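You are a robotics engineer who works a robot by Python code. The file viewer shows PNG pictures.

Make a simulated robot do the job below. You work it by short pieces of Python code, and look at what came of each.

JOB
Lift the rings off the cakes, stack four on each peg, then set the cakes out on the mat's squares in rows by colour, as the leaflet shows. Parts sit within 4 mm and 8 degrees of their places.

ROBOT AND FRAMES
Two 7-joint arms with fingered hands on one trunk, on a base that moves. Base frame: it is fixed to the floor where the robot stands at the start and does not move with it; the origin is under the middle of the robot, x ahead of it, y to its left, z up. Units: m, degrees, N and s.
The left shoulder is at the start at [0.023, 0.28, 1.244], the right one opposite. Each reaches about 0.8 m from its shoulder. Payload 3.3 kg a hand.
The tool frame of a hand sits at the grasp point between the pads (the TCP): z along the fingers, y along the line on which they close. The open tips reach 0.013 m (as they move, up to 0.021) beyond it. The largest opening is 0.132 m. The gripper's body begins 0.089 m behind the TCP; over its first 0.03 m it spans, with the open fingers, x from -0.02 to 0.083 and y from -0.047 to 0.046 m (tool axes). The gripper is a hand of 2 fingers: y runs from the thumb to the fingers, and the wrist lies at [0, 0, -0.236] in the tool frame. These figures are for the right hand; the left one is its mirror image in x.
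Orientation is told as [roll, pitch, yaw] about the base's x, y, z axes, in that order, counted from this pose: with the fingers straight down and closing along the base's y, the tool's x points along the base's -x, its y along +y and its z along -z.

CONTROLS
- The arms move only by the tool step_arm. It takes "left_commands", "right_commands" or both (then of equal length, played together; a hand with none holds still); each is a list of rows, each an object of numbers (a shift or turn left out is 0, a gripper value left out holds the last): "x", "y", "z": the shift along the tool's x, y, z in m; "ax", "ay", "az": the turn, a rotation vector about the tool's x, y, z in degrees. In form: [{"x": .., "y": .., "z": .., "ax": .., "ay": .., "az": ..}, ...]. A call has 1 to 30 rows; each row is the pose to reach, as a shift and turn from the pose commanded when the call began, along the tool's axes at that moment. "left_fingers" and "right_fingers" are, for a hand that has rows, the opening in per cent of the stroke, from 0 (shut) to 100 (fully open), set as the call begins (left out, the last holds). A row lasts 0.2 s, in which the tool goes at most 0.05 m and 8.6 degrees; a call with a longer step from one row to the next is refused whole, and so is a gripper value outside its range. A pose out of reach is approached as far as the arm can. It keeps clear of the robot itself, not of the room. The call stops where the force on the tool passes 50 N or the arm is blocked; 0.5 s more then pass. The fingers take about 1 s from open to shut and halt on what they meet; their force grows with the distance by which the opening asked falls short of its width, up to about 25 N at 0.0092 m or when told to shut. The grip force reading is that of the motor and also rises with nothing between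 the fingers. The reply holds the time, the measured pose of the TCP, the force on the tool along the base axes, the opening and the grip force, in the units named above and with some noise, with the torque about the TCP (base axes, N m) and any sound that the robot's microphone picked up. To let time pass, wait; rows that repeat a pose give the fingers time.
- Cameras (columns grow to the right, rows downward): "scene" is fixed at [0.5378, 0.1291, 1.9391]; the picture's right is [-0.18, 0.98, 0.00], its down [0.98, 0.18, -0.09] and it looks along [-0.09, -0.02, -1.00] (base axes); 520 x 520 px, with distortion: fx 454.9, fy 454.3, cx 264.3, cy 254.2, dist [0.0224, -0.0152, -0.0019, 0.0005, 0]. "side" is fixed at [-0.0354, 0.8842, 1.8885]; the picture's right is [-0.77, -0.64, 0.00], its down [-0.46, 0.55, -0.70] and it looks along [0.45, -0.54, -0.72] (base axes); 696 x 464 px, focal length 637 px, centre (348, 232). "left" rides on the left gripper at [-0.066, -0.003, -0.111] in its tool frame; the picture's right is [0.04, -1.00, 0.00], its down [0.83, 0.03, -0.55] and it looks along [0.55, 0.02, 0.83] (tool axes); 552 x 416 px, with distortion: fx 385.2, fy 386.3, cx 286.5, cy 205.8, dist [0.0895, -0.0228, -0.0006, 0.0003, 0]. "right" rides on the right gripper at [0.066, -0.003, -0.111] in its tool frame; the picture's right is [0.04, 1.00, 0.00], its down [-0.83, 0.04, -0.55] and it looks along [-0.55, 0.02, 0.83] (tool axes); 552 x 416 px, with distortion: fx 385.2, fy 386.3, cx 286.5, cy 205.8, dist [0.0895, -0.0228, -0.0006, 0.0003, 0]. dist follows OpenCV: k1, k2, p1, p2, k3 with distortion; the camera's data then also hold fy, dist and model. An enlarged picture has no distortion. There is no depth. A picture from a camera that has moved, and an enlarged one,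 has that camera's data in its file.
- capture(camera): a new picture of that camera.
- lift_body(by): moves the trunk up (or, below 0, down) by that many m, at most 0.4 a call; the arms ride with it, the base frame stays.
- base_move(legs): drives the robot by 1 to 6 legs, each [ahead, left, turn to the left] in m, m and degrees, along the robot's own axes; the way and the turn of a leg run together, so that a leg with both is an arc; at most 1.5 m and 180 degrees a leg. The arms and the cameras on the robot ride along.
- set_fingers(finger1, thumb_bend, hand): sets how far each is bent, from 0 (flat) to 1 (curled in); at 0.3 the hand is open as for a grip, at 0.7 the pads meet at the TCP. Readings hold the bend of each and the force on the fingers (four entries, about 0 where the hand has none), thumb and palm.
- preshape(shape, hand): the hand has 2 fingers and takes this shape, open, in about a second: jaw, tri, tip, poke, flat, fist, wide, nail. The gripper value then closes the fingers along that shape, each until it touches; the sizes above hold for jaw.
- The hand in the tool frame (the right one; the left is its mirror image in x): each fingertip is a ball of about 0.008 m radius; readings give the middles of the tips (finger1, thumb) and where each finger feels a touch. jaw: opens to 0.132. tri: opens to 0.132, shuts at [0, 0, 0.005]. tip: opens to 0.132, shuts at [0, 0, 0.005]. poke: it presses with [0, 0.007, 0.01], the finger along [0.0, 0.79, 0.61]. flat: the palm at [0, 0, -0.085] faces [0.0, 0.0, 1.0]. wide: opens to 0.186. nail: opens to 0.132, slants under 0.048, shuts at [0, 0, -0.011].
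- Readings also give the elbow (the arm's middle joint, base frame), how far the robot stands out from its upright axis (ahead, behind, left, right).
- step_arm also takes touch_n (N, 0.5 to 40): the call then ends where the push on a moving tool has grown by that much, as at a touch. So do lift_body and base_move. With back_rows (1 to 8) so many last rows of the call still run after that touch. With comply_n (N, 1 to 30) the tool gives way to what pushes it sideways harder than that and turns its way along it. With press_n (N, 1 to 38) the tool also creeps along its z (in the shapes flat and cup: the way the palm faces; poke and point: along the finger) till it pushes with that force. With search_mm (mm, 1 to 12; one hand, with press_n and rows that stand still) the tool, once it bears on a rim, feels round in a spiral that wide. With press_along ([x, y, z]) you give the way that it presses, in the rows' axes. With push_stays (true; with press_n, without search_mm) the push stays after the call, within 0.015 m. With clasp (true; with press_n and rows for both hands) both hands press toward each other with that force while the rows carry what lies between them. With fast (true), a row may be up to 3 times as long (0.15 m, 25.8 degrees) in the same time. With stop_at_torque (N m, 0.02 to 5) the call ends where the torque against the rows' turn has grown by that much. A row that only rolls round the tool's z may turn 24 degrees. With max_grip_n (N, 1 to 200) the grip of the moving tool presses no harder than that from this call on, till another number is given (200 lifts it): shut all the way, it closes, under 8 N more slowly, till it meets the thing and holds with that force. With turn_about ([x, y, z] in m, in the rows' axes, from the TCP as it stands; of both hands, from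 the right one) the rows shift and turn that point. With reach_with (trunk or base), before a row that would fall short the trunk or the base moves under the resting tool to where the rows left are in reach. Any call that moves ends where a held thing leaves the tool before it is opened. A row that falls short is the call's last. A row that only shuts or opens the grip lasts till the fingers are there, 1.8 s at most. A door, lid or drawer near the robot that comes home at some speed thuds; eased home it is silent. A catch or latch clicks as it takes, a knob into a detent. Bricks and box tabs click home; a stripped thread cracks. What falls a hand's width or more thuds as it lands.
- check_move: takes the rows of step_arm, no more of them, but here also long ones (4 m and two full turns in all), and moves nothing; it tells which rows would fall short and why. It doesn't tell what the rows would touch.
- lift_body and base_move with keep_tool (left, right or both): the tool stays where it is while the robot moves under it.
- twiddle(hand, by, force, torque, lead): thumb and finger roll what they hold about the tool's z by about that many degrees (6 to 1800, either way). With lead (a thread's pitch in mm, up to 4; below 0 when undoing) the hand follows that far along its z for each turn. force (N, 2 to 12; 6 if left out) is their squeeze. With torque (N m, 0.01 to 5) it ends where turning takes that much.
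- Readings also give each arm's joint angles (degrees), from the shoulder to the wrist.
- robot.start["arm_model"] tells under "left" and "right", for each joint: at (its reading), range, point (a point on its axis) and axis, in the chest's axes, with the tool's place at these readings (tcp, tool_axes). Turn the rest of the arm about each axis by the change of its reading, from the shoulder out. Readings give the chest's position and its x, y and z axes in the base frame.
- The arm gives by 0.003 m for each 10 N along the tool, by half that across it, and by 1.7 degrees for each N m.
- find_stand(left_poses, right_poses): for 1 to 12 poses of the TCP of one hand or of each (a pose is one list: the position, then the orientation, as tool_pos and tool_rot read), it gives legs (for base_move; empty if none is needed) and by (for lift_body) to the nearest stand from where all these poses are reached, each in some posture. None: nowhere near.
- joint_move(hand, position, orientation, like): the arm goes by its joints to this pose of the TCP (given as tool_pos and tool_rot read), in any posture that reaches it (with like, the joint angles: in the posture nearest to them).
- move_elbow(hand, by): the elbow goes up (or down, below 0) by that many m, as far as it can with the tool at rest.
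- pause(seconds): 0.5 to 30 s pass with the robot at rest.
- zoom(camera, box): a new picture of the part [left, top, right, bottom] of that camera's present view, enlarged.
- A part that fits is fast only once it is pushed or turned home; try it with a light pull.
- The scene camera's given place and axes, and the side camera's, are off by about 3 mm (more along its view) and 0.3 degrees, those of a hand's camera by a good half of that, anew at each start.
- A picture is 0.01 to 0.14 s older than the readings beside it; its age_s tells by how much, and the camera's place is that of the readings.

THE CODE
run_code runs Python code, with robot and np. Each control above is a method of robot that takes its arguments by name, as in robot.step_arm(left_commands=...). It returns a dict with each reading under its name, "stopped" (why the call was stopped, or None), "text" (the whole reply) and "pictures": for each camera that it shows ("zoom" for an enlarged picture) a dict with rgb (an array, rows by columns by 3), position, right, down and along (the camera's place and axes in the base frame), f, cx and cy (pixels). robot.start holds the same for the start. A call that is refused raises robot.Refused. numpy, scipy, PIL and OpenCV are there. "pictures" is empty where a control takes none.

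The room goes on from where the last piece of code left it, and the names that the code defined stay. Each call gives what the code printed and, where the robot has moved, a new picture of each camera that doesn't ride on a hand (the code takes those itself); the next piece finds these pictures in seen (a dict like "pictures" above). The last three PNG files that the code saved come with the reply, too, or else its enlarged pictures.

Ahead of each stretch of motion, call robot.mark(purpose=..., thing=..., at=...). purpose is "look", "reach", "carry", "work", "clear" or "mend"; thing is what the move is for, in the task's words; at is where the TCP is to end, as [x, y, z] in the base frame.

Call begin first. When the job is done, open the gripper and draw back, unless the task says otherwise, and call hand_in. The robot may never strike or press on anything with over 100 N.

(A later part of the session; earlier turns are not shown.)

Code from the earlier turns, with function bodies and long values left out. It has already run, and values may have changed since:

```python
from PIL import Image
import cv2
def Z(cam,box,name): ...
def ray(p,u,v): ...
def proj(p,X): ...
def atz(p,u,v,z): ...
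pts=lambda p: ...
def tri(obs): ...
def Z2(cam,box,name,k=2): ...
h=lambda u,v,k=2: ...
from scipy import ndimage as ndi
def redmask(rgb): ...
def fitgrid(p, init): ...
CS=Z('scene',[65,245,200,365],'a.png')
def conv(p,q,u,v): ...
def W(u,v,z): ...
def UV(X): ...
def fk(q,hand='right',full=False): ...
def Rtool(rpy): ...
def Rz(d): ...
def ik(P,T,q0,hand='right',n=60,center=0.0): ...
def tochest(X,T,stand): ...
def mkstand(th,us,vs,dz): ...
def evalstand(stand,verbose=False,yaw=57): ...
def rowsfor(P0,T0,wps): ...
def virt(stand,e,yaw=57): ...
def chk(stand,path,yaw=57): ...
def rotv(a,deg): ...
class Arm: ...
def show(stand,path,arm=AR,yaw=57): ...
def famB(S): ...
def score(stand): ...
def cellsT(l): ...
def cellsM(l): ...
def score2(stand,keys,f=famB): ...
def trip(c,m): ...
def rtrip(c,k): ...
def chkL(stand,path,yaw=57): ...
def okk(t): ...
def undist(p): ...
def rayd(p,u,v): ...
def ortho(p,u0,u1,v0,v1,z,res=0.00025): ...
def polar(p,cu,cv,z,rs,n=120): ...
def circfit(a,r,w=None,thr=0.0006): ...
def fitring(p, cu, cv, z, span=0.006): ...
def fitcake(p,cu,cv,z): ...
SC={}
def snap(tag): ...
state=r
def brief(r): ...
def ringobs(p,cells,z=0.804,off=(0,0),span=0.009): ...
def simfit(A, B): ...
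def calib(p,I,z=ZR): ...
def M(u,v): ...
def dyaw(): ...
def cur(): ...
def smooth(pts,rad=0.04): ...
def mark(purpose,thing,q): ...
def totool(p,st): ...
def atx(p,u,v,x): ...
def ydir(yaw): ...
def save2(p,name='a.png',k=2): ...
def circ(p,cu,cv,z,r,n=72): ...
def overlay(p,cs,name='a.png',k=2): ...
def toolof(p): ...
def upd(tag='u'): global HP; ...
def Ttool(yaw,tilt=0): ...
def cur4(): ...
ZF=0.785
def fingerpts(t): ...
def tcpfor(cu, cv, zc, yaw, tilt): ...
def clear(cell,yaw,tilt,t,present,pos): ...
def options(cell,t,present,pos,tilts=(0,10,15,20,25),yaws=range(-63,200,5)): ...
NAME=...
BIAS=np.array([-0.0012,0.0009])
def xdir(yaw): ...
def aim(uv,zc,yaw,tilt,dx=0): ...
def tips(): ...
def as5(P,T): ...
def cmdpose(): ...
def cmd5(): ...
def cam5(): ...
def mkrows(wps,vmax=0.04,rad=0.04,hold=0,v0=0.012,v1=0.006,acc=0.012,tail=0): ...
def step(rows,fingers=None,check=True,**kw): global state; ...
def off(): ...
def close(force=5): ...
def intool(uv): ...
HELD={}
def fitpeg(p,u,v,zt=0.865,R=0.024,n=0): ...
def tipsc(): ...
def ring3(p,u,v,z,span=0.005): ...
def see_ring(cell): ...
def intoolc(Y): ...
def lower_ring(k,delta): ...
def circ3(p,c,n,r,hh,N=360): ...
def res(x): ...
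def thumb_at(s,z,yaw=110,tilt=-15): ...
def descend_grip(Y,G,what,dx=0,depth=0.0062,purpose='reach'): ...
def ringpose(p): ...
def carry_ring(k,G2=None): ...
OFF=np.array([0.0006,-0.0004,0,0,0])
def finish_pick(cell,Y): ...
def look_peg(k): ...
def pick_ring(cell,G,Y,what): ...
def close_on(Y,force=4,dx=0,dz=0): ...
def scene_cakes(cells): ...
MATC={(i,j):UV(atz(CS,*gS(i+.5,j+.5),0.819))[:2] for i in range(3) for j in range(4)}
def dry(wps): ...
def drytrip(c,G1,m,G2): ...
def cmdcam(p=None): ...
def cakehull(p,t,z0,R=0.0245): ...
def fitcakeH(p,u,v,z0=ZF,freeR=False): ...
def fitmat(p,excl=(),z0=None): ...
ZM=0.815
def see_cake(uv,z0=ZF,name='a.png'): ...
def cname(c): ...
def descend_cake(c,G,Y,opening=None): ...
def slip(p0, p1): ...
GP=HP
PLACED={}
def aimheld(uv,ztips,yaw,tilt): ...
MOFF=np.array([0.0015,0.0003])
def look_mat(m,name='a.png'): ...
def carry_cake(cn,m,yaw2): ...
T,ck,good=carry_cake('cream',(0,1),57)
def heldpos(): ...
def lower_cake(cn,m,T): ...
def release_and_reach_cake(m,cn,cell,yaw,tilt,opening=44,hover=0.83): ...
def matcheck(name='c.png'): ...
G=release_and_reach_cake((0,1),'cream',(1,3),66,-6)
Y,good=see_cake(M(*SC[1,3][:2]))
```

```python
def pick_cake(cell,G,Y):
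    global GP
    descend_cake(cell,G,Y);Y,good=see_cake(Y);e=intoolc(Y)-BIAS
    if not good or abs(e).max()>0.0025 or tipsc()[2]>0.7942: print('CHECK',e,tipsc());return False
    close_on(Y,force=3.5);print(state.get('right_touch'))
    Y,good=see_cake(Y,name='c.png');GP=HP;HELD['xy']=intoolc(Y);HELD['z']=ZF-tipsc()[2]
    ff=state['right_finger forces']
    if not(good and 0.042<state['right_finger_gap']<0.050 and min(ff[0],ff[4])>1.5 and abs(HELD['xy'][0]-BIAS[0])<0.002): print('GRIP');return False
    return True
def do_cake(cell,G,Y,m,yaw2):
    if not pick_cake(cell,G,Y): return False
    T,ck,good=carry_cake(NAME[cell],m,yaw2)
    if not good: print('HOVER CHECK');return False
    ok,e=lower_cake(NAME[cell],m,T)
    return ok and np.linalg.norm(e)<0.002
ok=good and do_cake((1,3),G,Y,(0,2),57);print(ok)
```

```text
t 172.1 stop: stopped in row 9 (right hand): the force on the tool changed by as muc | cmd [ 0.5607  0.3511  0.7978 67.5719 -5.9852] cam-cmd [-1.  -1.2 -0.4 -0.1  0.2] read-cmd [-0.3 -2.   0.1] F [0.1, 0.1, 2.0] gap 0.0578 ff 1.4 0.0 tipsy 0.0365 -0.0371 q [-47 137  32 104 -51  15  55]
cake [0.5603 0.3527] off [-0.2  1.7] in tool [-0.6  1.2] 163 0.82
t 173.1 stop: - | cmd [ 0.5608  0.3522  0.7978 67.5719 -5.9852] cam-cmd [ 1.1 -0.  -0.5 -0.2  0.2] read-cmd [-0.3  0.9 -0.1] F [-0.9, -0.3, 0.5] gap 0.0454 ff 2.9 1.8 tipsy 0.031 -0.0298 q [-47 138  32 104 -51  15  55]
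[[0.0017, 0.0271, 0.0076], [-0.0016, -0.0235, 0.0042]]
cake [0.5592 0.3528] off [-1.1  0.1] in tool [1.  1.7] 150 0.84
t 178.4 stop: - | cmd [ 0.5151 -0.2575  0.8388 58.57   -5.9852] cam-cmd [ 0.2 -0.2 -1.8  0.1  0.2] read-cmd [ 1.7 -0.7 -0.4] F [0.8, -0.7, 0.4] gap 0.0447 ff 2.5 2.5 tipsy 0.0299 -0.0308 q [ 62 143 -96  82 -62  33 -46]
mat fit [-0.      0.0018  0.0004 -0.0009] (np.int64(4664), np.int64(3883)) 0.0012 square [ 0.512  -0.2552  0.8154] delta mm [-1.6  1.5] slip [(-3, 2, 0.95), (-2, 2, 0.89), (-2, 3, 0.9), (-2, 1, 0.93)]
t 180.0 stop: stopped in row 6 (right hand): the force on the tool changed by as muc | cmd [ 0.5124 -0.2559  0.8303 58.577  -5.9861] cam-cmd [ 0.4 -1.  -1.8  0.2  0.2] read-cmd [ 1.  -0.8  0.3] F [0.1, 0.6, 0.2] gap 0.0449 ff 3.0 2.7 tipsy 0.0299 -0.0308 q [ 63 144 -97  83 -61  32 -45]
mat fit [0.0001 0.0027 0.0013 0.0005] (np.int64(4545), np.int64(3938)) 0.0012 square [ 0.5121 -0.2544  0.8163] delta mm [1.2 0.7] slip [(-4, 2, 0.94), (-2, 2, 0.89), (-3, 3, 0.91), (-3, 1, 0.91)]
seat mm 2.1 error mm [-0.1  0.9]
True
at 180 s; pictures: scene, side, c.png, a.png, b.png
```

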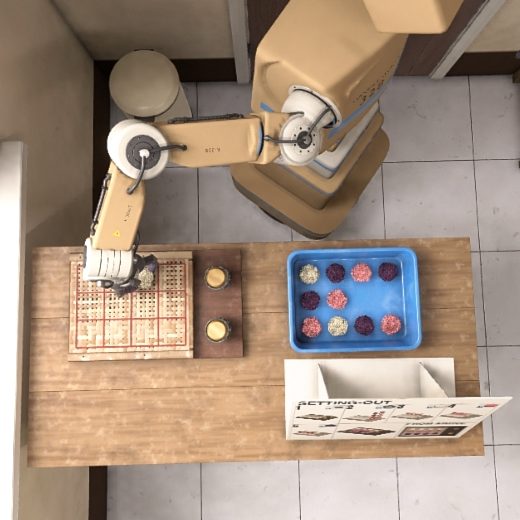

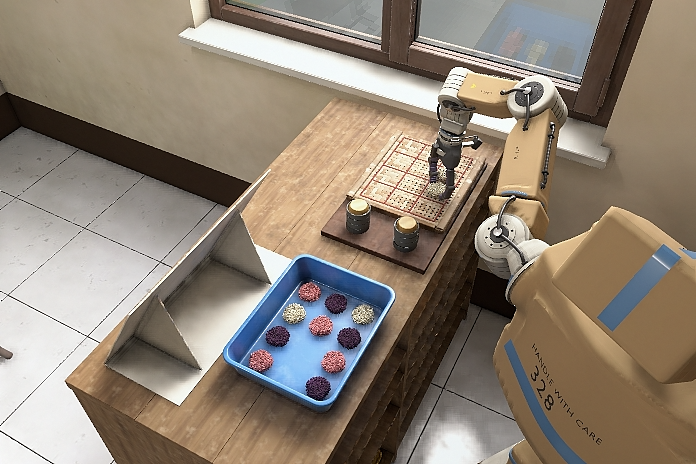

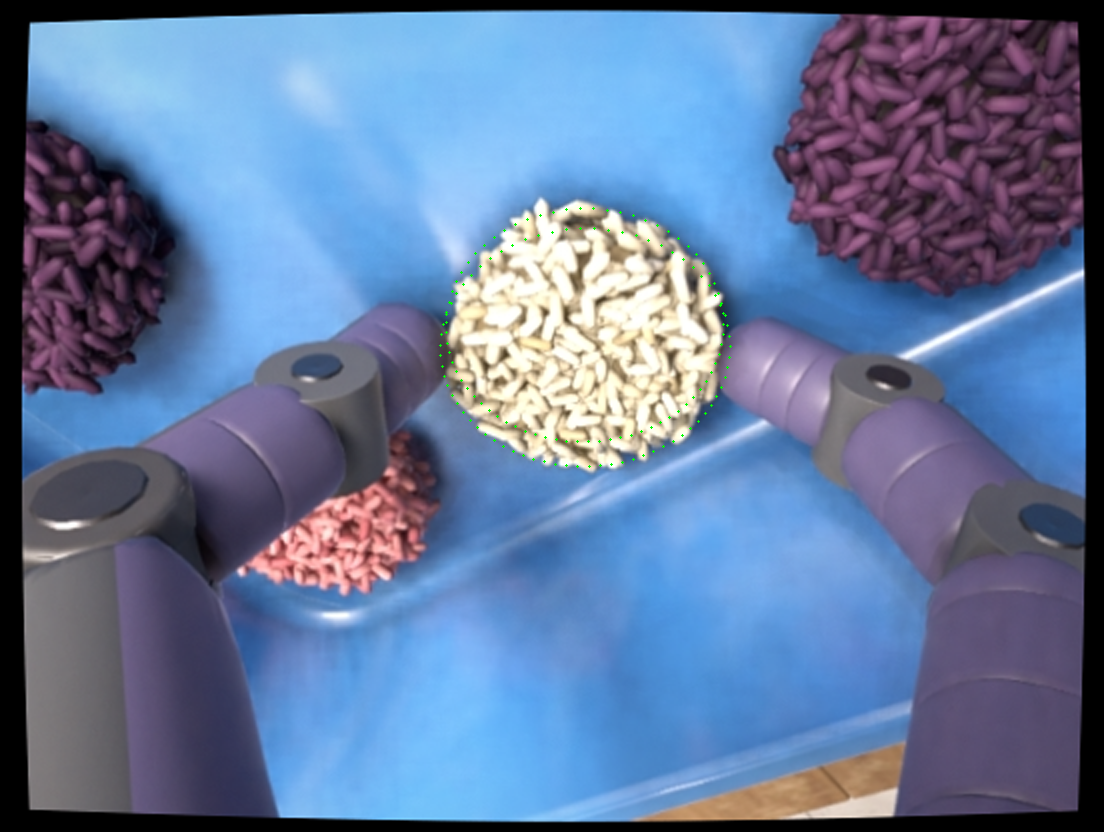

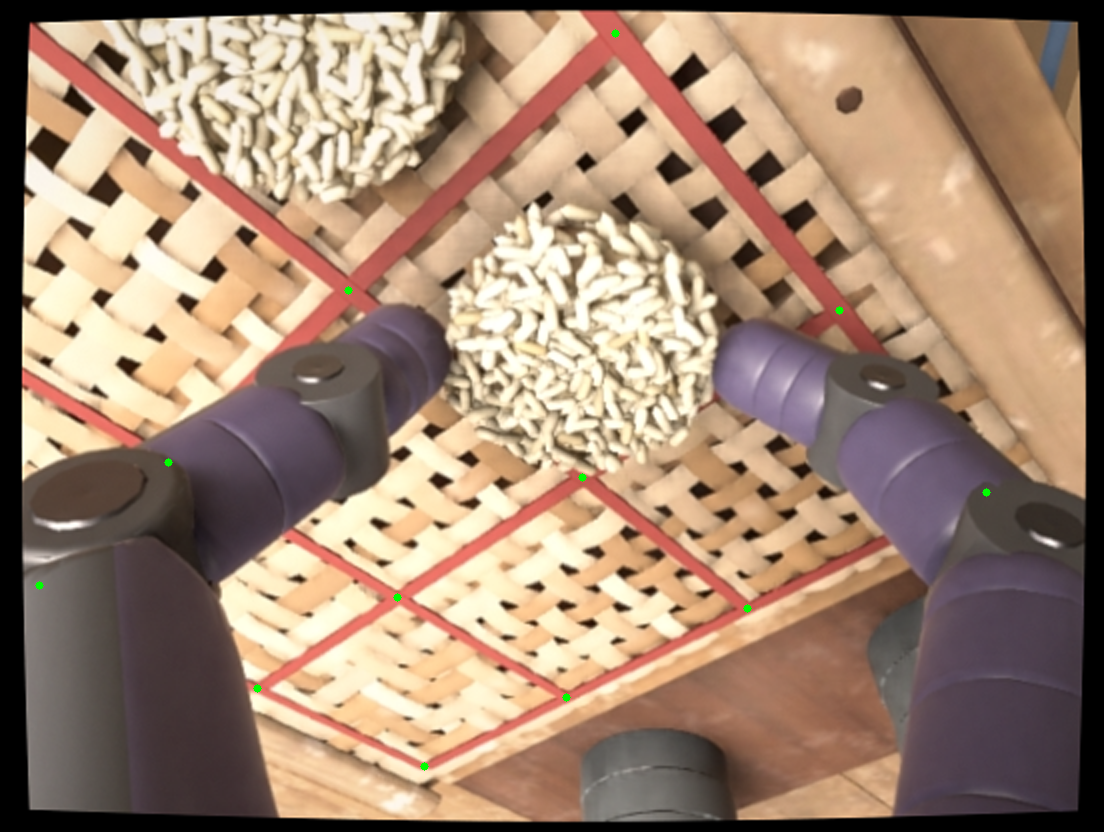

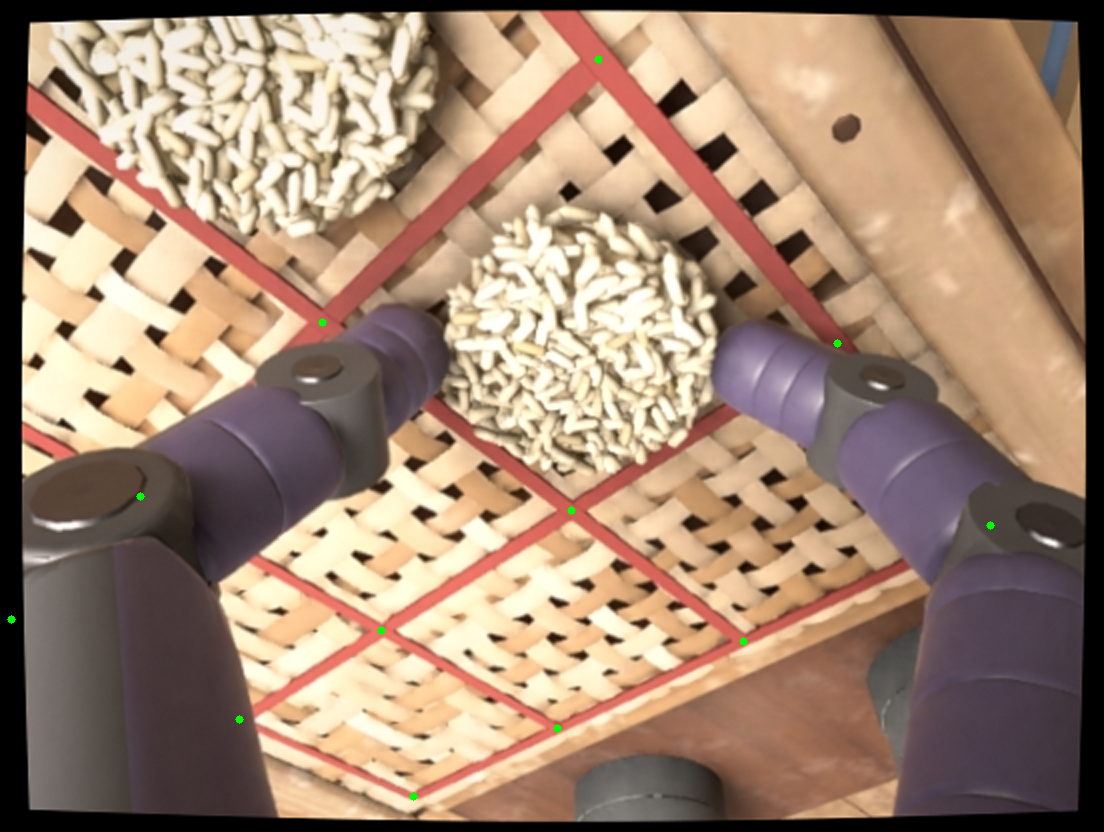

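```python
MOFF=np.array([0.0008,0.0014])
def descend_cake(c,G,Y,opening=None):
    g=aim(Y,0.7926,*G);k=cmd5();mark('reach',cname(c),g)
    return step(mkrows([np.r_[g[:2],k[2]-0.012,g[3:]],g],vmax=0.005,v0=0.005,v1=0.002,rad=0.008,acc=0.002),fingers=opening,touch_n=2.5)
BIAS[:]=[0.0002,0.0008]
G=release_and_reach_cake((0,2),'cream',(0,0),55,13)
Y,good=see_cake(M(*SC[0,0][:2]));matcheck('d.png')
ok=good and do_cake((0,0),G,Y,(0,3),57);print(ok)
```

```text
t 181.7 stop: - | cmd [ 0.5124 -0.2559  0.8303 58.577  -5.9861] cam-cmd [-0.1 -0.  -0.4  0.2  0.1] read-cmd [-0.  -0.5  0.1] F [0.9, -0.7, 1.3] gap 0.059 ff 0.6 0.1 tipsy 0.0381 -0.0377 q [ 63 144 -97  83 -61  32 -45]
t 185.3 stop: - | cmd [ 0.5023  0.1528  0.8351 56.57   13.    ] cam-cmd [-1.5  0.9 -1.5 -0.2 -0. ] read-cmd [ 0.2  0.4 -0.2] F [-0.6, -0.7, -1.4] gap 0.0582 ff 0.0 0.0 tipsy 0.037 -0.0377 q [-13 126   2 126 -62  28  56]
cake [0.5014 0.1511] off [ 1.3 -1.7] in tool [ 0.6 -0.6] 180 0.89
t 187.8 stop: stopped in row 9 (right hand): the force on the tool changed by as muc | cmd [ 0.5035  0.1512  0.7982 56.5772 13.0023] cam-cmd [-2.  -0.6 -0.3 -0.4 -0.1] read-cmd [-2.2  0.3  0.1] F [0.1, -0.7, -0.3] gap 0.0581 ff 0.0 0.1 tipsy 0.037 -0.0377 q [-20 124   2 125 -59  22  56]
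cake [0.5025 0.1516] off [1.1 0.5] in tool [-0.7  1. ] 156 0.84
t 189.2 stop: - | cmd [ 0.504   0.152   0.7982 56.5772 13.0023] cam-cmd [-1.3  0.2 -0.8 -0.3 -0.2] read-cmd [-1.4  0.3 -0. ] F [-0.5, 0.6, 1.3] gap 0.0435 ff 4.9 3.4 tipsy 0.0309 -0.0303 q [-20 124   2 125 -59  22  56]
[[-0.0008, 0.0271, 0.0089], [-0.0018, -0.0232, 0.0046]]
cake [0.5023 0.1516] off [-0.2  0.1] in tool [0.3 1. ] 128 0.74
t 193.2 stop: - | cmd [ 0.5129 -0.1889  0.8392 58.57   13.0023] cam-cmd [-1.1 -0.8 -1.4  0.1 -0. ] read-cmd [ 0.8 -0.4 -0.7] F [0.3, -0.4, -0.7] gap 0.0431 ff 3.3 3.4 tipsy 0.0309 -0.0303 q [ 40 137 -83 103 -61  25 -18]
mat fit [ 0.0008  0.0017  0.0006 -0.0019] (np.int64(4029), np.int64(2798)) 0.0012 square [ 0.5113 -0.1889  0.8156] delta mm [0.1 0.4] slip [(-1, 1, 0.75), (0, 1, 0.82), (-1, 1, 0.84), (-1, 0, 0.83)]
t 194.8 stop: stopped in row 5 (right hand): the force on the tool changed by as muc | cmd [ 0.5124 -0.1883  0.8301 58.5575 12.9837] cam-cmd [-0.1  0.9  0.1  0.1 -0.2] read-cmd [-0.3 -0.7  0.2] F [-0.6, 0.5, 0.3] gap 0.0428 ff 4.3 3.5 tipsy 0.0309 -0.0303 q [ 40 136 -84 103 -60  24 -17]
mat fit [ 0.0009  0.0016  0.0003 -0.0034] (np.int64(4625), np.int64(3472)) 0.0011 square [ 0.5115 -0.1888  0.8153] delta mm [ 0.8 -0.1] slip [(-1, 1, 0.8), (-1, 1, 0.89), (-1, 1, 0.91), (-1, 0, 0.91)]
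seat mm 1.3 error mm [ 0.3 -0.1]
True
at 195 s; pictures: scene, side, c.png, a.png, b.png
```

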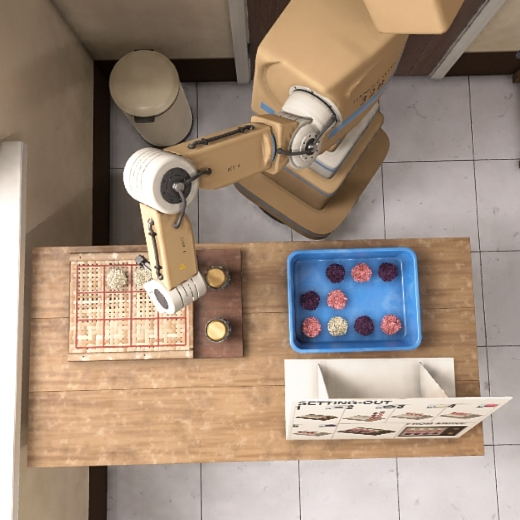

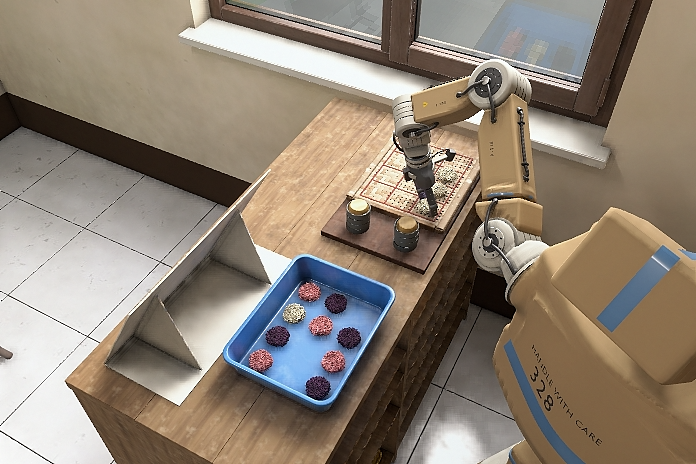

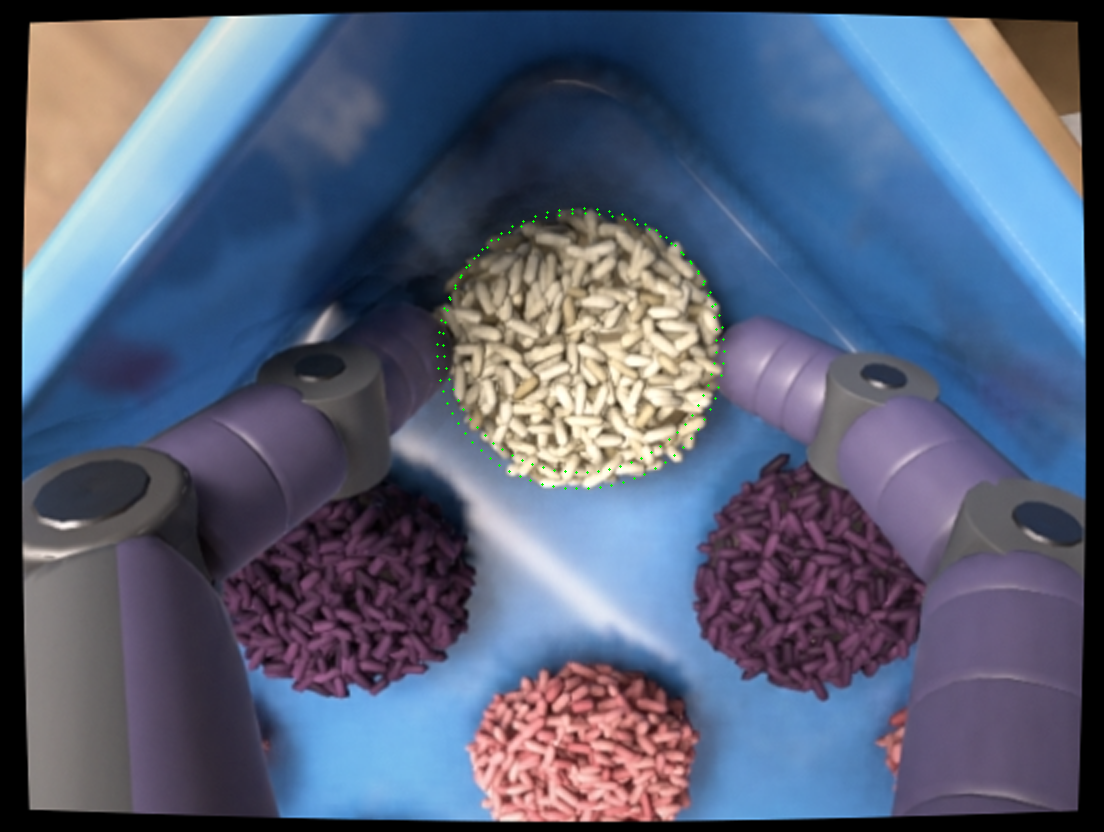

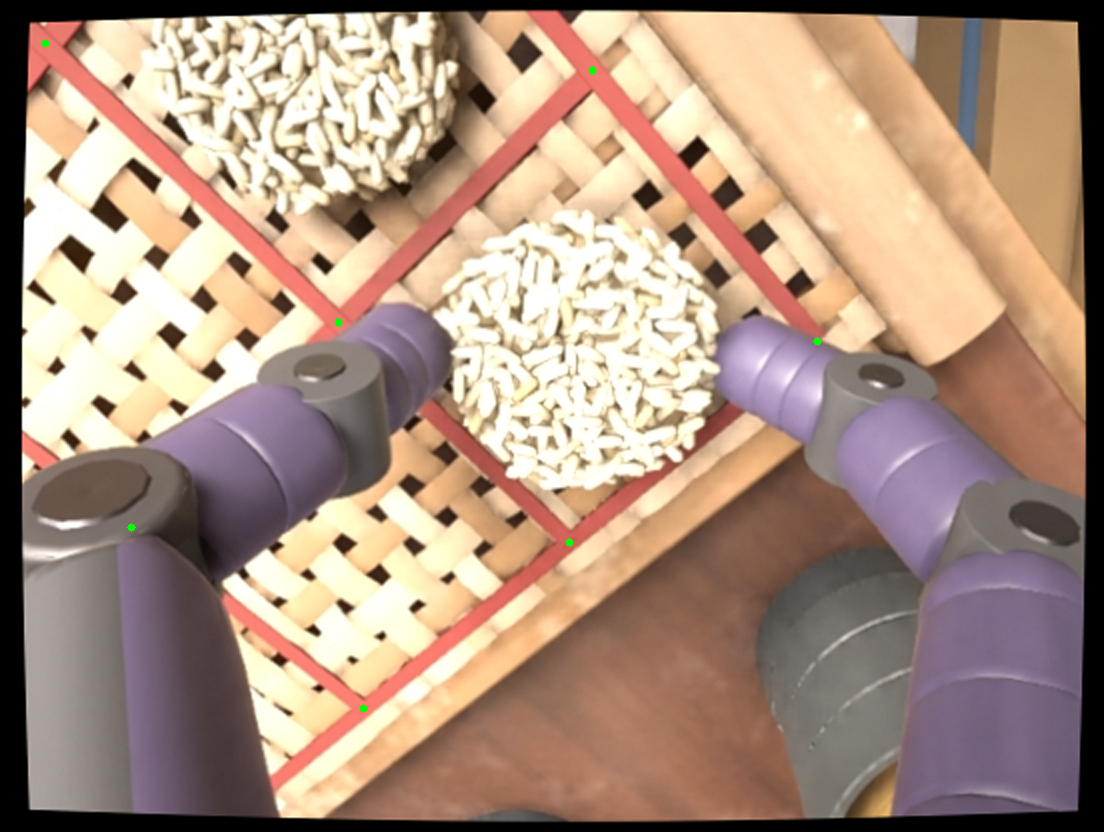

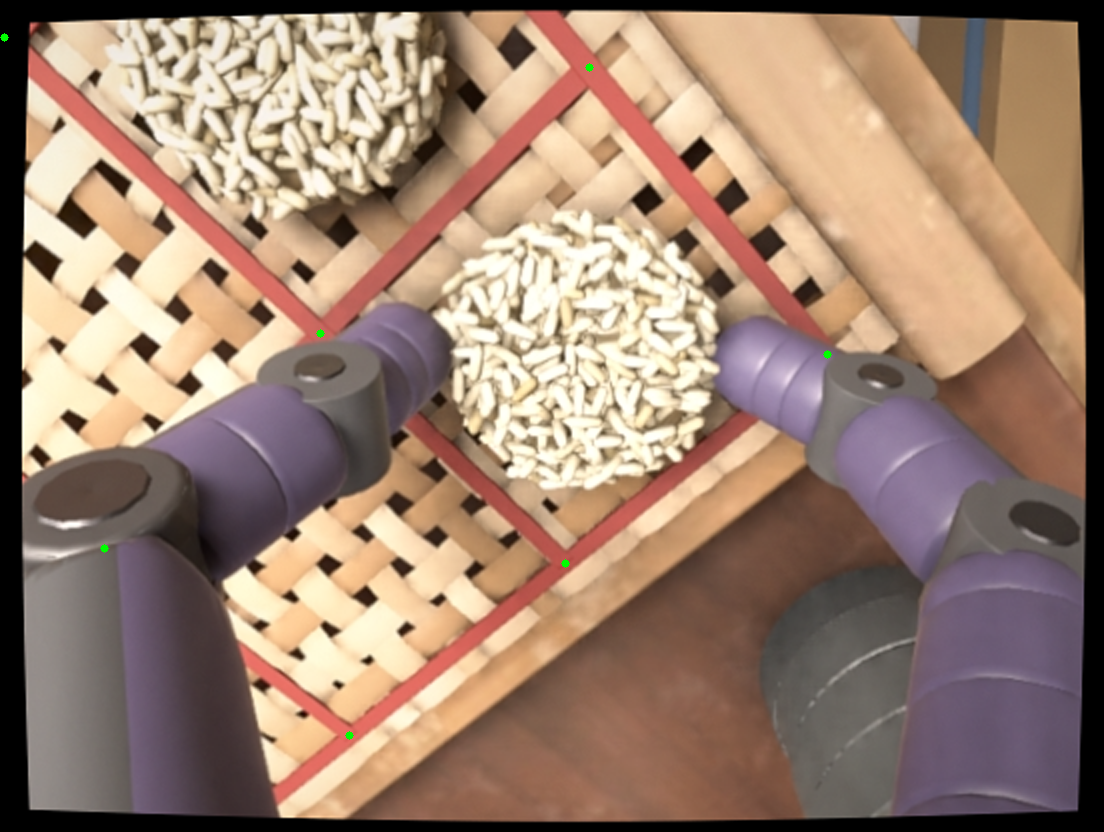

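```python
BIAS[:]=[0.0010,0.0008]
G=release_and_reach_cake((0,3),'cream',(2,1),-28,-13)
Y,good=see_cake(M(*SC[2,1][:2]));matcheck('d.png')
ok=good and do_cake((2,1),G,Y,(0,0),-33);print(ok)
Image.open('d.png').save('e.png')
```

```text
t 196.1 stop: - | cmd [ 0.5124 -0.1883  0.8301 58.5575 12.9837] cam-cmd [-0.1  0.8  0.   0.1 -0.2] read-cmd [-0.3 -0.7 -0. ] F [-0.1, 0.2, 0.5] gap 0.06 ff 0.4 0.1 tipsy 0.039 -0.0374 q [ 40 136 -84 103 -60  24 -17]
t 200.1 stop: - | cmd [  0.6292   0.2224   0.8351 -26.43   -13.    ] cam-cmd [-2.3  0.9 -1.4 -0.1  0. ] read-cmd [-1.2  0.8  0.6] F [-0.4, -0.4, 0.3] gap 0.0579 ff 0.0 0.0 tipsy 0.0367 -0.0374 q [-32 134  16 106 -63  16 135]
cake [0.6324 0.2216] off [ 3.2 -1.7] in tool [-1.8  1.4] 178 0.81
t 202.2 stop: - | cmd [  0.6318   0.2211   0.7977 -26.43   -13.    ] cam-cmd [-1.6 -0.2 -0.6 -0.1  0.1] read-cmd [-1.8  1.8  0.7] F [-0.5, -0.4, 2.1] gap 0.0576 ff 2.2 0.1 tipsy 0.0367 -0.0374 q [-38 132  16 105 -59  12 136]
cake [0.6323 0.2222] off [-0.1  0.6] in tool [1.5 1.2] 169 1.16
t 203.7 stop: - | cmd [  0.6317   0.2217   0.7977 -26.43   -13.    ] cam-cmd [-1.3 -0.3 -0.7 -0.1  0.1] read-cmd [-1.8  1.3  1.2] F [0.0, 0.5, 1.0] gap 0.044 ff 4.8 3.6 tipsy 0.0323 -0.0284 q [-38 132  16 105 -59  12 136]
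[[0.0012, 0.0271, 0.0078], [0.0009, -0.0231, 0.0049]]
cake [0.633  0.2231] off [0.7 0.8] in tool [0.9 1.9] 140 1.09
t 208.9 stop: - | cmd [  0.5149  -0.3896   0.8387 -31.43   -13.    ] cam-cmd [-1.3 -0.2  0.5  0.1 -0.1] read-cmd [-0.1 -0.7  1.2] F [-0.2, 0.4, -0.1] gap 0.0438 ff 3.0 2.8 tipsy 0.0312 -0.0284 q [ 72 139 -99  53 -67  23  20]
mat fit [ 0.0023  0.0035 -0.0004  0.0021] (np.int64(2588), np.int64(2065)) 0.0012 square [ 0.5181 -0.3864  0.8146] delta mm [1.7 2. ] slip [(2, 3, 0.94), (0, 2, 0.89), (1, 2, 0.88), (1, 3, 0.91)]
t 210.4 stop: stopped in row 5 (right hand): the force on the tool changed by as muc | cmd [  0.5149  -0.3874   0.831  -31.4279 -12.9798] cam-cmd [ 0.2  0.8 -1.  -0.  -0.2] read-cmd [ 0.4  1.4 -1. ] F [0.9, -0.5, 0.5] gap 0.0441 ff 3.1 3.1 tipsy 0.0312 -0.0284 q [ 74 139 -99  54 -67  22  20]
mat fit [0.0011 0.0031 0.0014 0.0014] (np.int64(2647), np.int64(1979)) 0.0012 square [ 0.5168 -0.3868  0.8164] delta mm [ 0.4 -0.6] slip [(2, 3, 0.95), (0, 2, 0.9), (1, 2, 0.9), (1, 3, 0.91)]
seat mm 3.7 error mm [-0.7 -0.1]
False
at 210 s; pictures: scene, side, a.png, b.png, e.png
```

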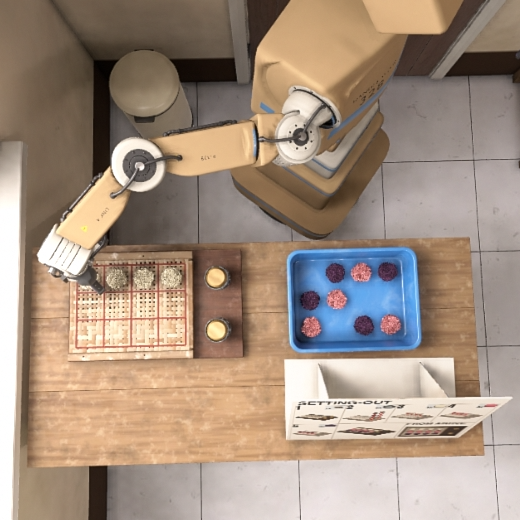

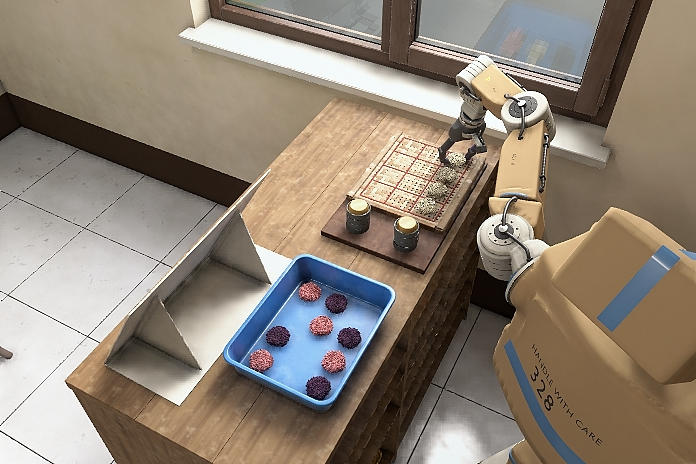

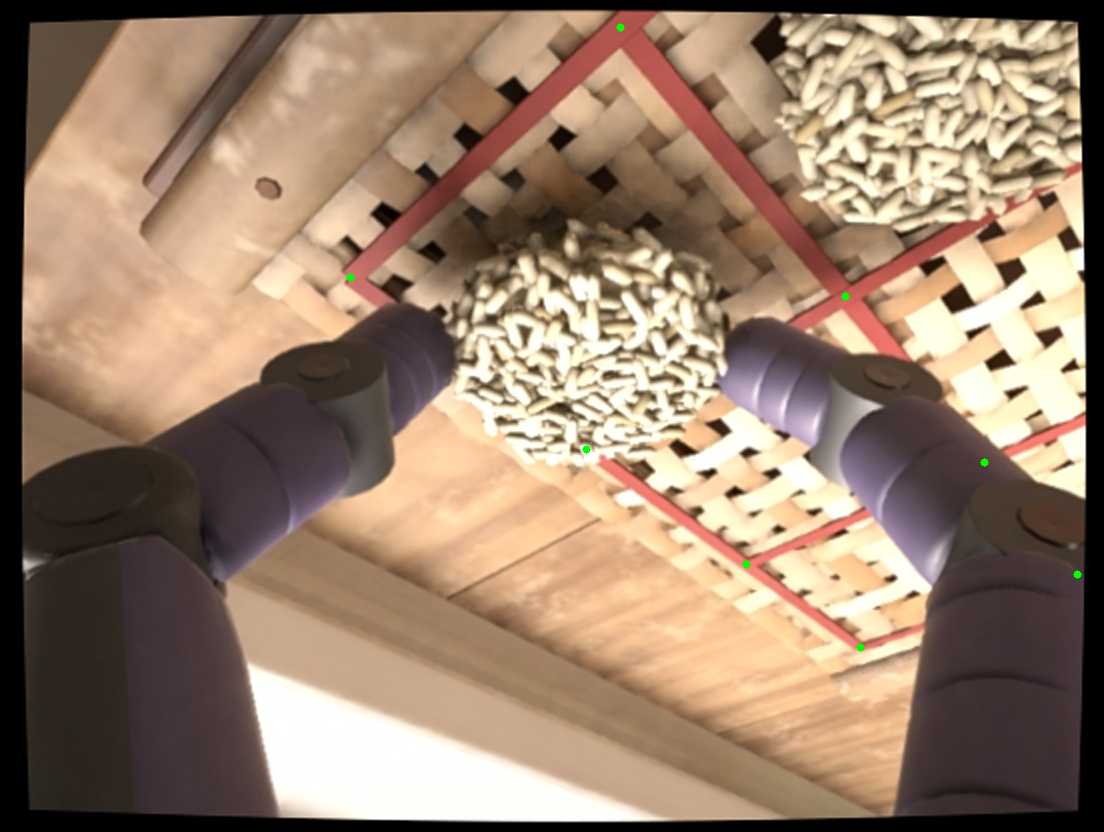

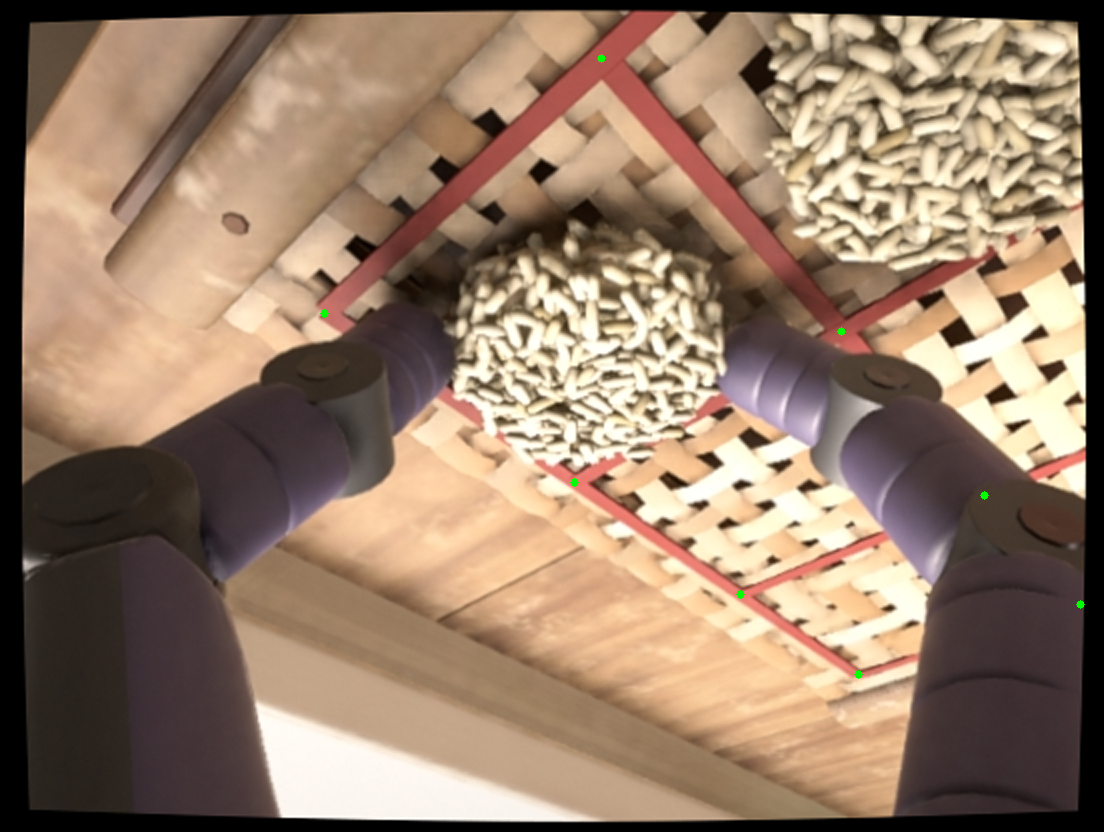

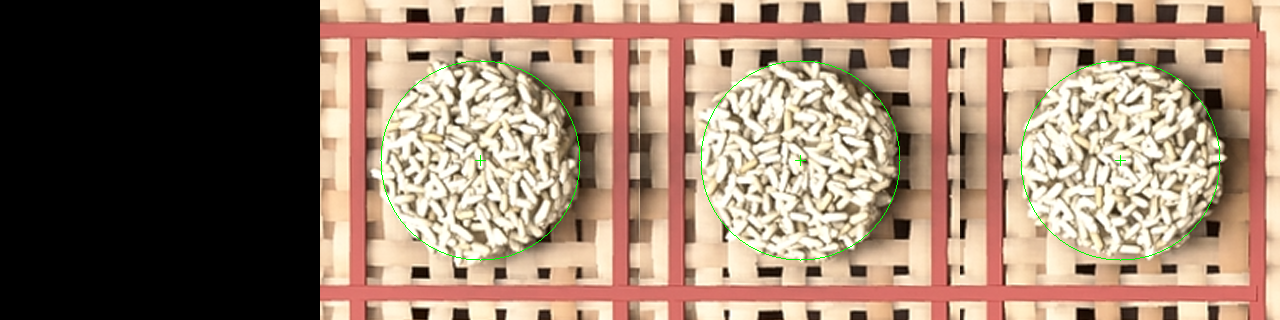

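```python
def lower_cake(cn,m,T):
    c=cmd5();t=c[:2]+T[:2]-heldpos();ze=c[2]-(tipsc()[2]+HELD['z']-T[2])
    mark('carry','%s cake onto its square'%cn,(*t,ze))
    r=step(mkrows([np.r_[t,c[2]-0.004,c[3:]],np.r_[t,ze-0.003,c[3:]]],vmax=0.003,v0=0.003,v1=0.002,rad=0.003,acc=0.001),touch_n=2)
    T,ck,good=look_mat(m,'b.png');dz=tipsc()[2]+HELD['z']-T[2];e=T[:2]-heldpos();print('seat mm',round(dz*1e3,1),'error mm',(e*1e3).round(1))
    return r['stopped'] is not None and abs(dz)<0.0035 and good,e
G=release_and_reach_cake((0,0),'cream',(2,0),-30,-13)
Y,good=see_cake(M(*SC[2,0][:2]));matcheck('d.png')
ok=good and do_cake((2,0),G,Y,(1,0),-33);print(ok)
Image.open('d.png').save('e.png')
```

```text
t 211.6 stop: - | cmd [  0.5149  -0.3874   0.831  -31.4279 -12.9798] cam-cmd [ 0.2  0.9 -1.1 -0.  -0.2] read-cmd [ 0.5  1.6 -1.1] F [0.1, 0.4, 1.0] gap 0.0599 ff 0.5 0.0 tipsy 0.0389 -0.0384 q [ 74 139 -99  54 -67  22  20]
t 215.8 stop: - | cmd [  0.6317   0.1568   0.8351 -28.43   -13.    ] cam-cmd [ 0.1  0.2 -3.  -0.1  0.2] read-cmd [-0.8 -0.  -1. ] F [-0.6, -0.6, 0.3] gap 0.0581 ff 0.1 0.1 tipsy 0.0375 -0.0384 q [-19 127   2 111 -63  13 131]
cake [0.6337 0.155 ] off [ 1.9 -2.6] in tool [-1.5 -0. ] 160 1.28
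t 218.4 stop: stopped in row 9 (right hand): the force on the tool changed by as muc | cmd [  0.6335   0.1547   0.798  -28.4309 -13.0133] cam-cmd [-0.5 -0.  -1.6 -0.1  0.3] read-cmd [0.1 0.  1. ] F [0.1, 1.0, 0.4] gap 0.058 ff 0.2 0.1 tipsy 0.0375 -0.0384 q [-25 125   2 111 -60   8 131]
cake [0.6336 0.156 ] off [-0.1  1. ] in tool [1.9 1.1] 168 1.3
t 219.8 stop: - | cmd [  0.6329   0.1555   0.798  -28.4309 -13.0133] cam-cmd [ 0.   0.  -1.2 -0.3  0.2] read-cmd [0.3 0.9 0.4] F [-0.7, -0.5, 1.5] gap 0.0428 ff 4.6 3.3 tipsy 0.031 -0.029 q [-25 125   2 111 -59   8 131]
[[0.0012, 0.0266, 0.0086], [0.0001, -0.0216, 0.0051]]
cake [0.6334 0.1569] off [-0.2  0.9] in tool [1.7 1.3] 145 1.38
t 224.7 stop: - | cmd [  0.5822  -0.388    0.839  -31.43   -13.0133] cam-cmd [-1.2  1.  -1.3 -0.1  0. ] read-cmd [ 0.1 -0.3 -0. ] F [-0.4, -0.1, -0.7] gap 0.0425 ff 3.1 3.3 tipsy 0.031 -0.029 q [  60  124 -113   42  -48   44   37]
mat fit [0. 0. 0. 0.] (np.int64(0), np.int64(0)) 0.0 square [ 0.5819 -0.388   0.815 ] delta mm [-0.8 -1.3] slip [(0, 1, 0.97), (0, 1, 0.92), (0, 1, 0.96), (0, 1, 0.96)]
HOVER CHECK
False
at 225 s; pictures: scene, side, c.png, a.png, e.png
```

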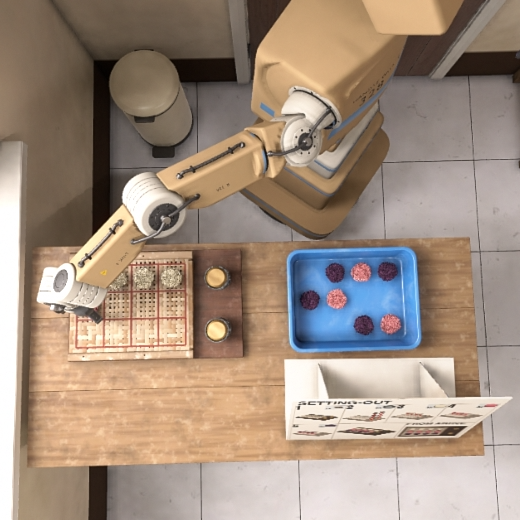

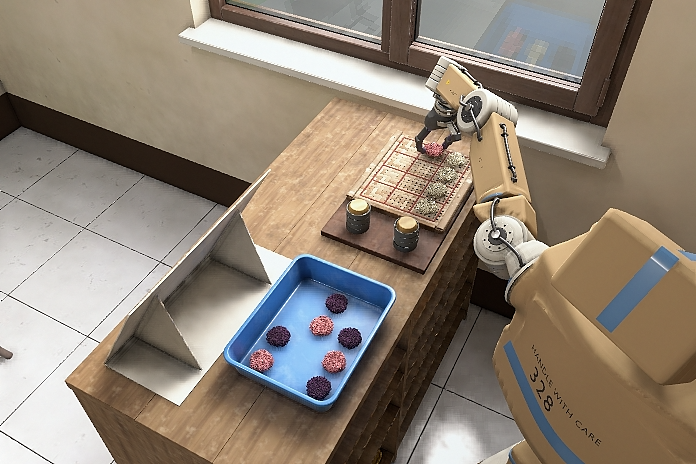

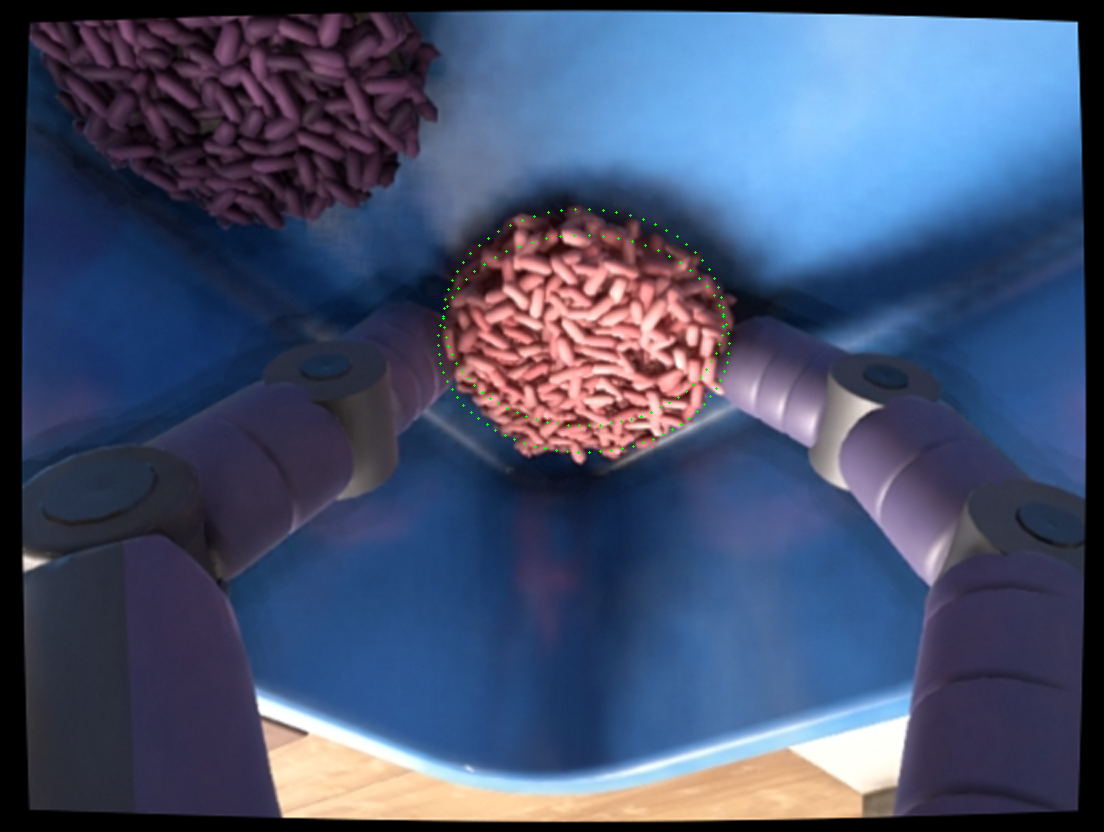

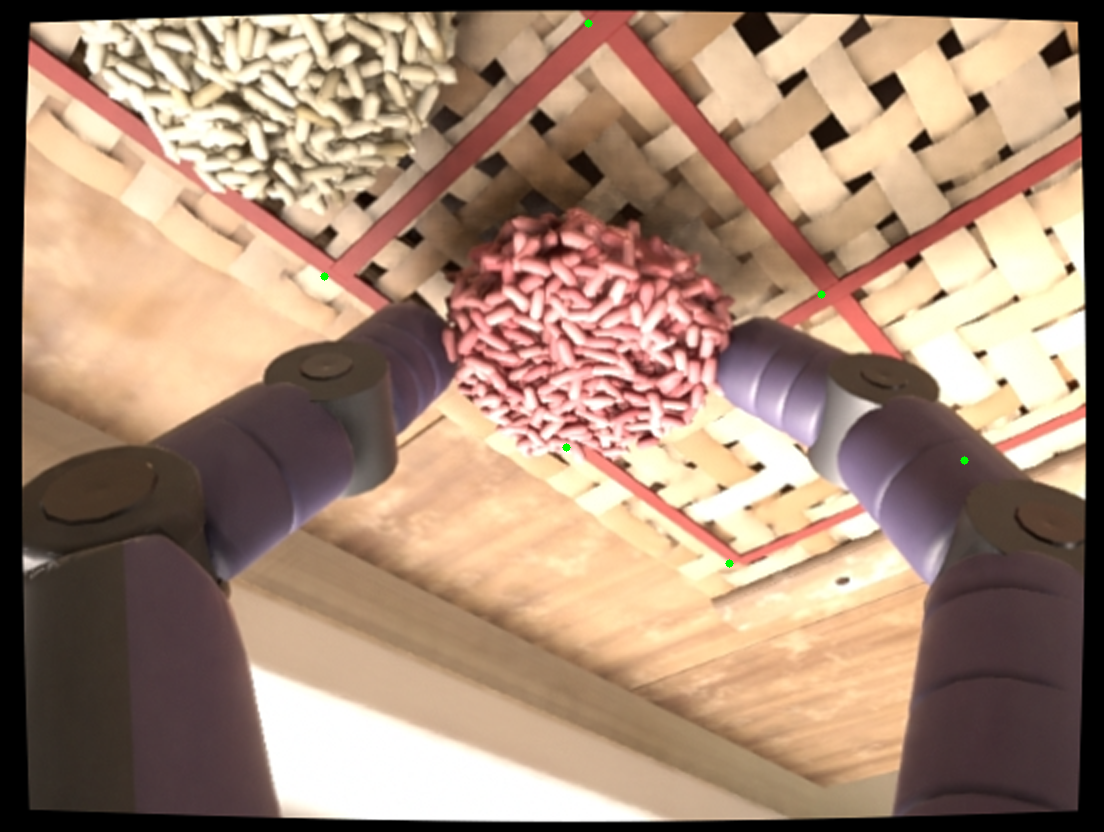

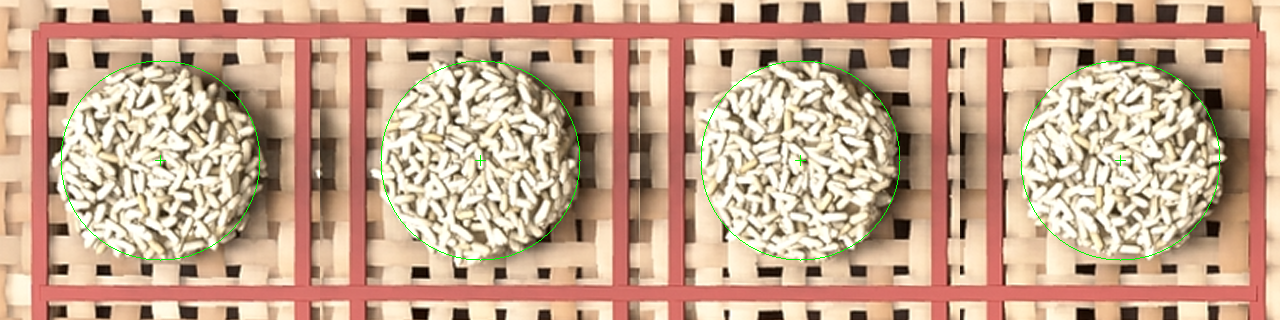

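```python
_fitmat=fitmat
def fitmat(p,excl=(),z0=None):
    return _fitmat(p,[e for e in excl if (W(*e)-p['position'])@p['along']>0.055],z0)
T,ck,good=look_mat((1,0))
if good:
    ok,e=lower_cake('pink',(1,0),T);print(ok,e)
    if ok and np.linalg.norm(e)<0.002:
        G=release_and_reach_cake((1,0),'pink',(1,1),-33,-10)
        Y,good=see_cake(M(*SC[1,1][:2]));matcheck('d.png')
        ok=good and do_cake((1,1),G,Y,(1,1),-33);print(ok)
        Image.open('d.png').save('e.png')
```

```text
mat fit [ 0.0012  0.0022 -0.0003  0.0023] (np.int64(3256), np.int64(2704)) 0.0011 square [ 0.5834 -0.3858  0.8147] delta mm [0.7 0.9] slip [(0, 1, 0.97), (0, 1, 0.92), (0, 1, 0.96), (0, 1, 0.96)]
t 226.3 stop: stopped in row 6 (right hand): the force on the tool changed by as muc | cmd [  0.5824  -0.3868   0.8302 -31.4234 -13.0041] cam-cmd [ 0.  -1.2 -0.7 -0.2 -0.2] read-cmd [ 0.1  0.6 -0.9] F [0.7, 0.4, 0.0] gap 0.0428 ff 3.5 3.6 tipsy 0.031 -0.029 q [  62  124 -114   42  -48   43   37]
mat fit [0.0005 0.003  0.0004 0.0002] (np.int64(3301), np.int64(2500)) 0.0011 square [ 0.5825 -0.3849  0.8154] delta mm [-0.4  0.5] slip [(1, 1, 0.95), (1, 1, 0.93), (1, 1, 0.96), (1, 1, 0.97)]
seat mm 1.7 error mm [-1.   0.6]
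True [-0.001   0.0006]
t 227.3 stop: - | cmd [  0.5824  -0.3868   0.8302 -31.4234 -13.0041] cam-cmd [ 0.  -1.3 -0.4 -0.2 -0.2] read-cmd [-0.1  0.5 -0.7] F [-0.2, 0.4, -0.4] gap 0.0588 ff 0.0 0.0 tipsy 0.0387 -0.0381 q [  62  124 -114   42  -48   43   37]
t 231.6 stop: - | cmd [  0.5628   0.221    0.8351 -31.43   -10.    ] cam-cmd [-1.8 -0.4 -2.  -0.1  0. ] read-cmd [-0.   1.  -0.9] F [0.2, 0.8, 0.2] gap 0.0586 ff 0.0 0.1 tipsy 0.0387 -0.0381 q [-26 134  16 121 -62  16 152]
cake [0.5645 0.2204] off [ 1.8 -1.7] in tool [-0.8  0.7] 171 0.87
t 233.9 stop: - | cmd [  0.5641   0.2197   0.7977 -31.43   -10.    ] cam-cmd [-1.  -0.  -0.2 -0.2 -0. ] read-cmd [-0.4 -0.3  0.3] F [0.7, 0.8, 1.2] gap 0.0586 ff 1.2 0.0 tipsy 0.0387 -0.0381 q [-33 132  16 120 -58  10 153]
cake [0.5638 0.2207] off [-0.8  0.3] in tool [1.8 0.5] 168 1.03
t 235.5 stop: - | cmd [  0.5633   0.22     0.7977 -31.43   -10.    ] cam-cmd [-0.3 -0.4 -0.3 -0.2 -0. ] read-cmd [ 0.1 -0.6  0.2] F [0.2, 0.6, 1.1] gap 0.0432 ff 4.6 3.2 tipsy 0.0309 -0.0294 q [-33 132  16 120 -58  10 153]
[[0.0027, 0.0266, 0.0072], [-0.0006, -0.0218, 0.0051]]
cake [0.5642 0.2211] off [0.4 0.4] in tool [1.  1.4] 145 1.0
t 240.3 stop: - | cmd [  0.5801  -0.3213   0.8387 -31.43   -10.    ] cam-cmd [-1.7 -0.2 -1.3 -0.1  0.1] read-cmd [-0.8  0.   0.2] F [-0.3, -0.6, 0.0] gap 0.0425 ff 3.2 3.1 tipsy 0.0309 -0.0294 q [ 56 132 -99  65 -55  32  44]
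mat fit [ 0.0019  0.0031 -0.0003  0.0014] (np.int64(4535), np.int64(3050)) 0.0011 square [ 0.5821 -0.3185  0.8147] delta mm [1.1 1.7] slip [(0, 1, 0.96), (0, 1, 0.94), (0, 1, 0.95), (0, 1, 0.96)]
t 241.8 stop: stopped in row 5 (right hand): the force on the tool changed by as muc | cmd [  0.5812  -0.3192   0.8302 -31.4437 -10.0143] cam-cmd [ 0.  -0.1 -0.4 -0.1 -0. ] read-cmd [ 1.3 -0.3 -0.2] F [-0.7, -0.5, -0.4] gap 0.0428 ff 3.3 3.2 tipsy 0.0309 -0.0294 q [  58  132 -100   65  -55   30   44]
mat fit [0.0009 0.0031 0.0005 0.0015] (np.int64(4459), np.int64(2829)) 0.0011 square [ 0.5811 -0.3185  0.8155] delta mm [-0.9 -0.4] slip [(0, 1, 0.96), (0, 1, 0.95), (0, 1, 0.96), (0, 1, 0.96)]
seat mm 2.0 error mm [-1.2 -0.1]
True
at 242 s; pictures: scene, side, a.png, b.png, e.png
```

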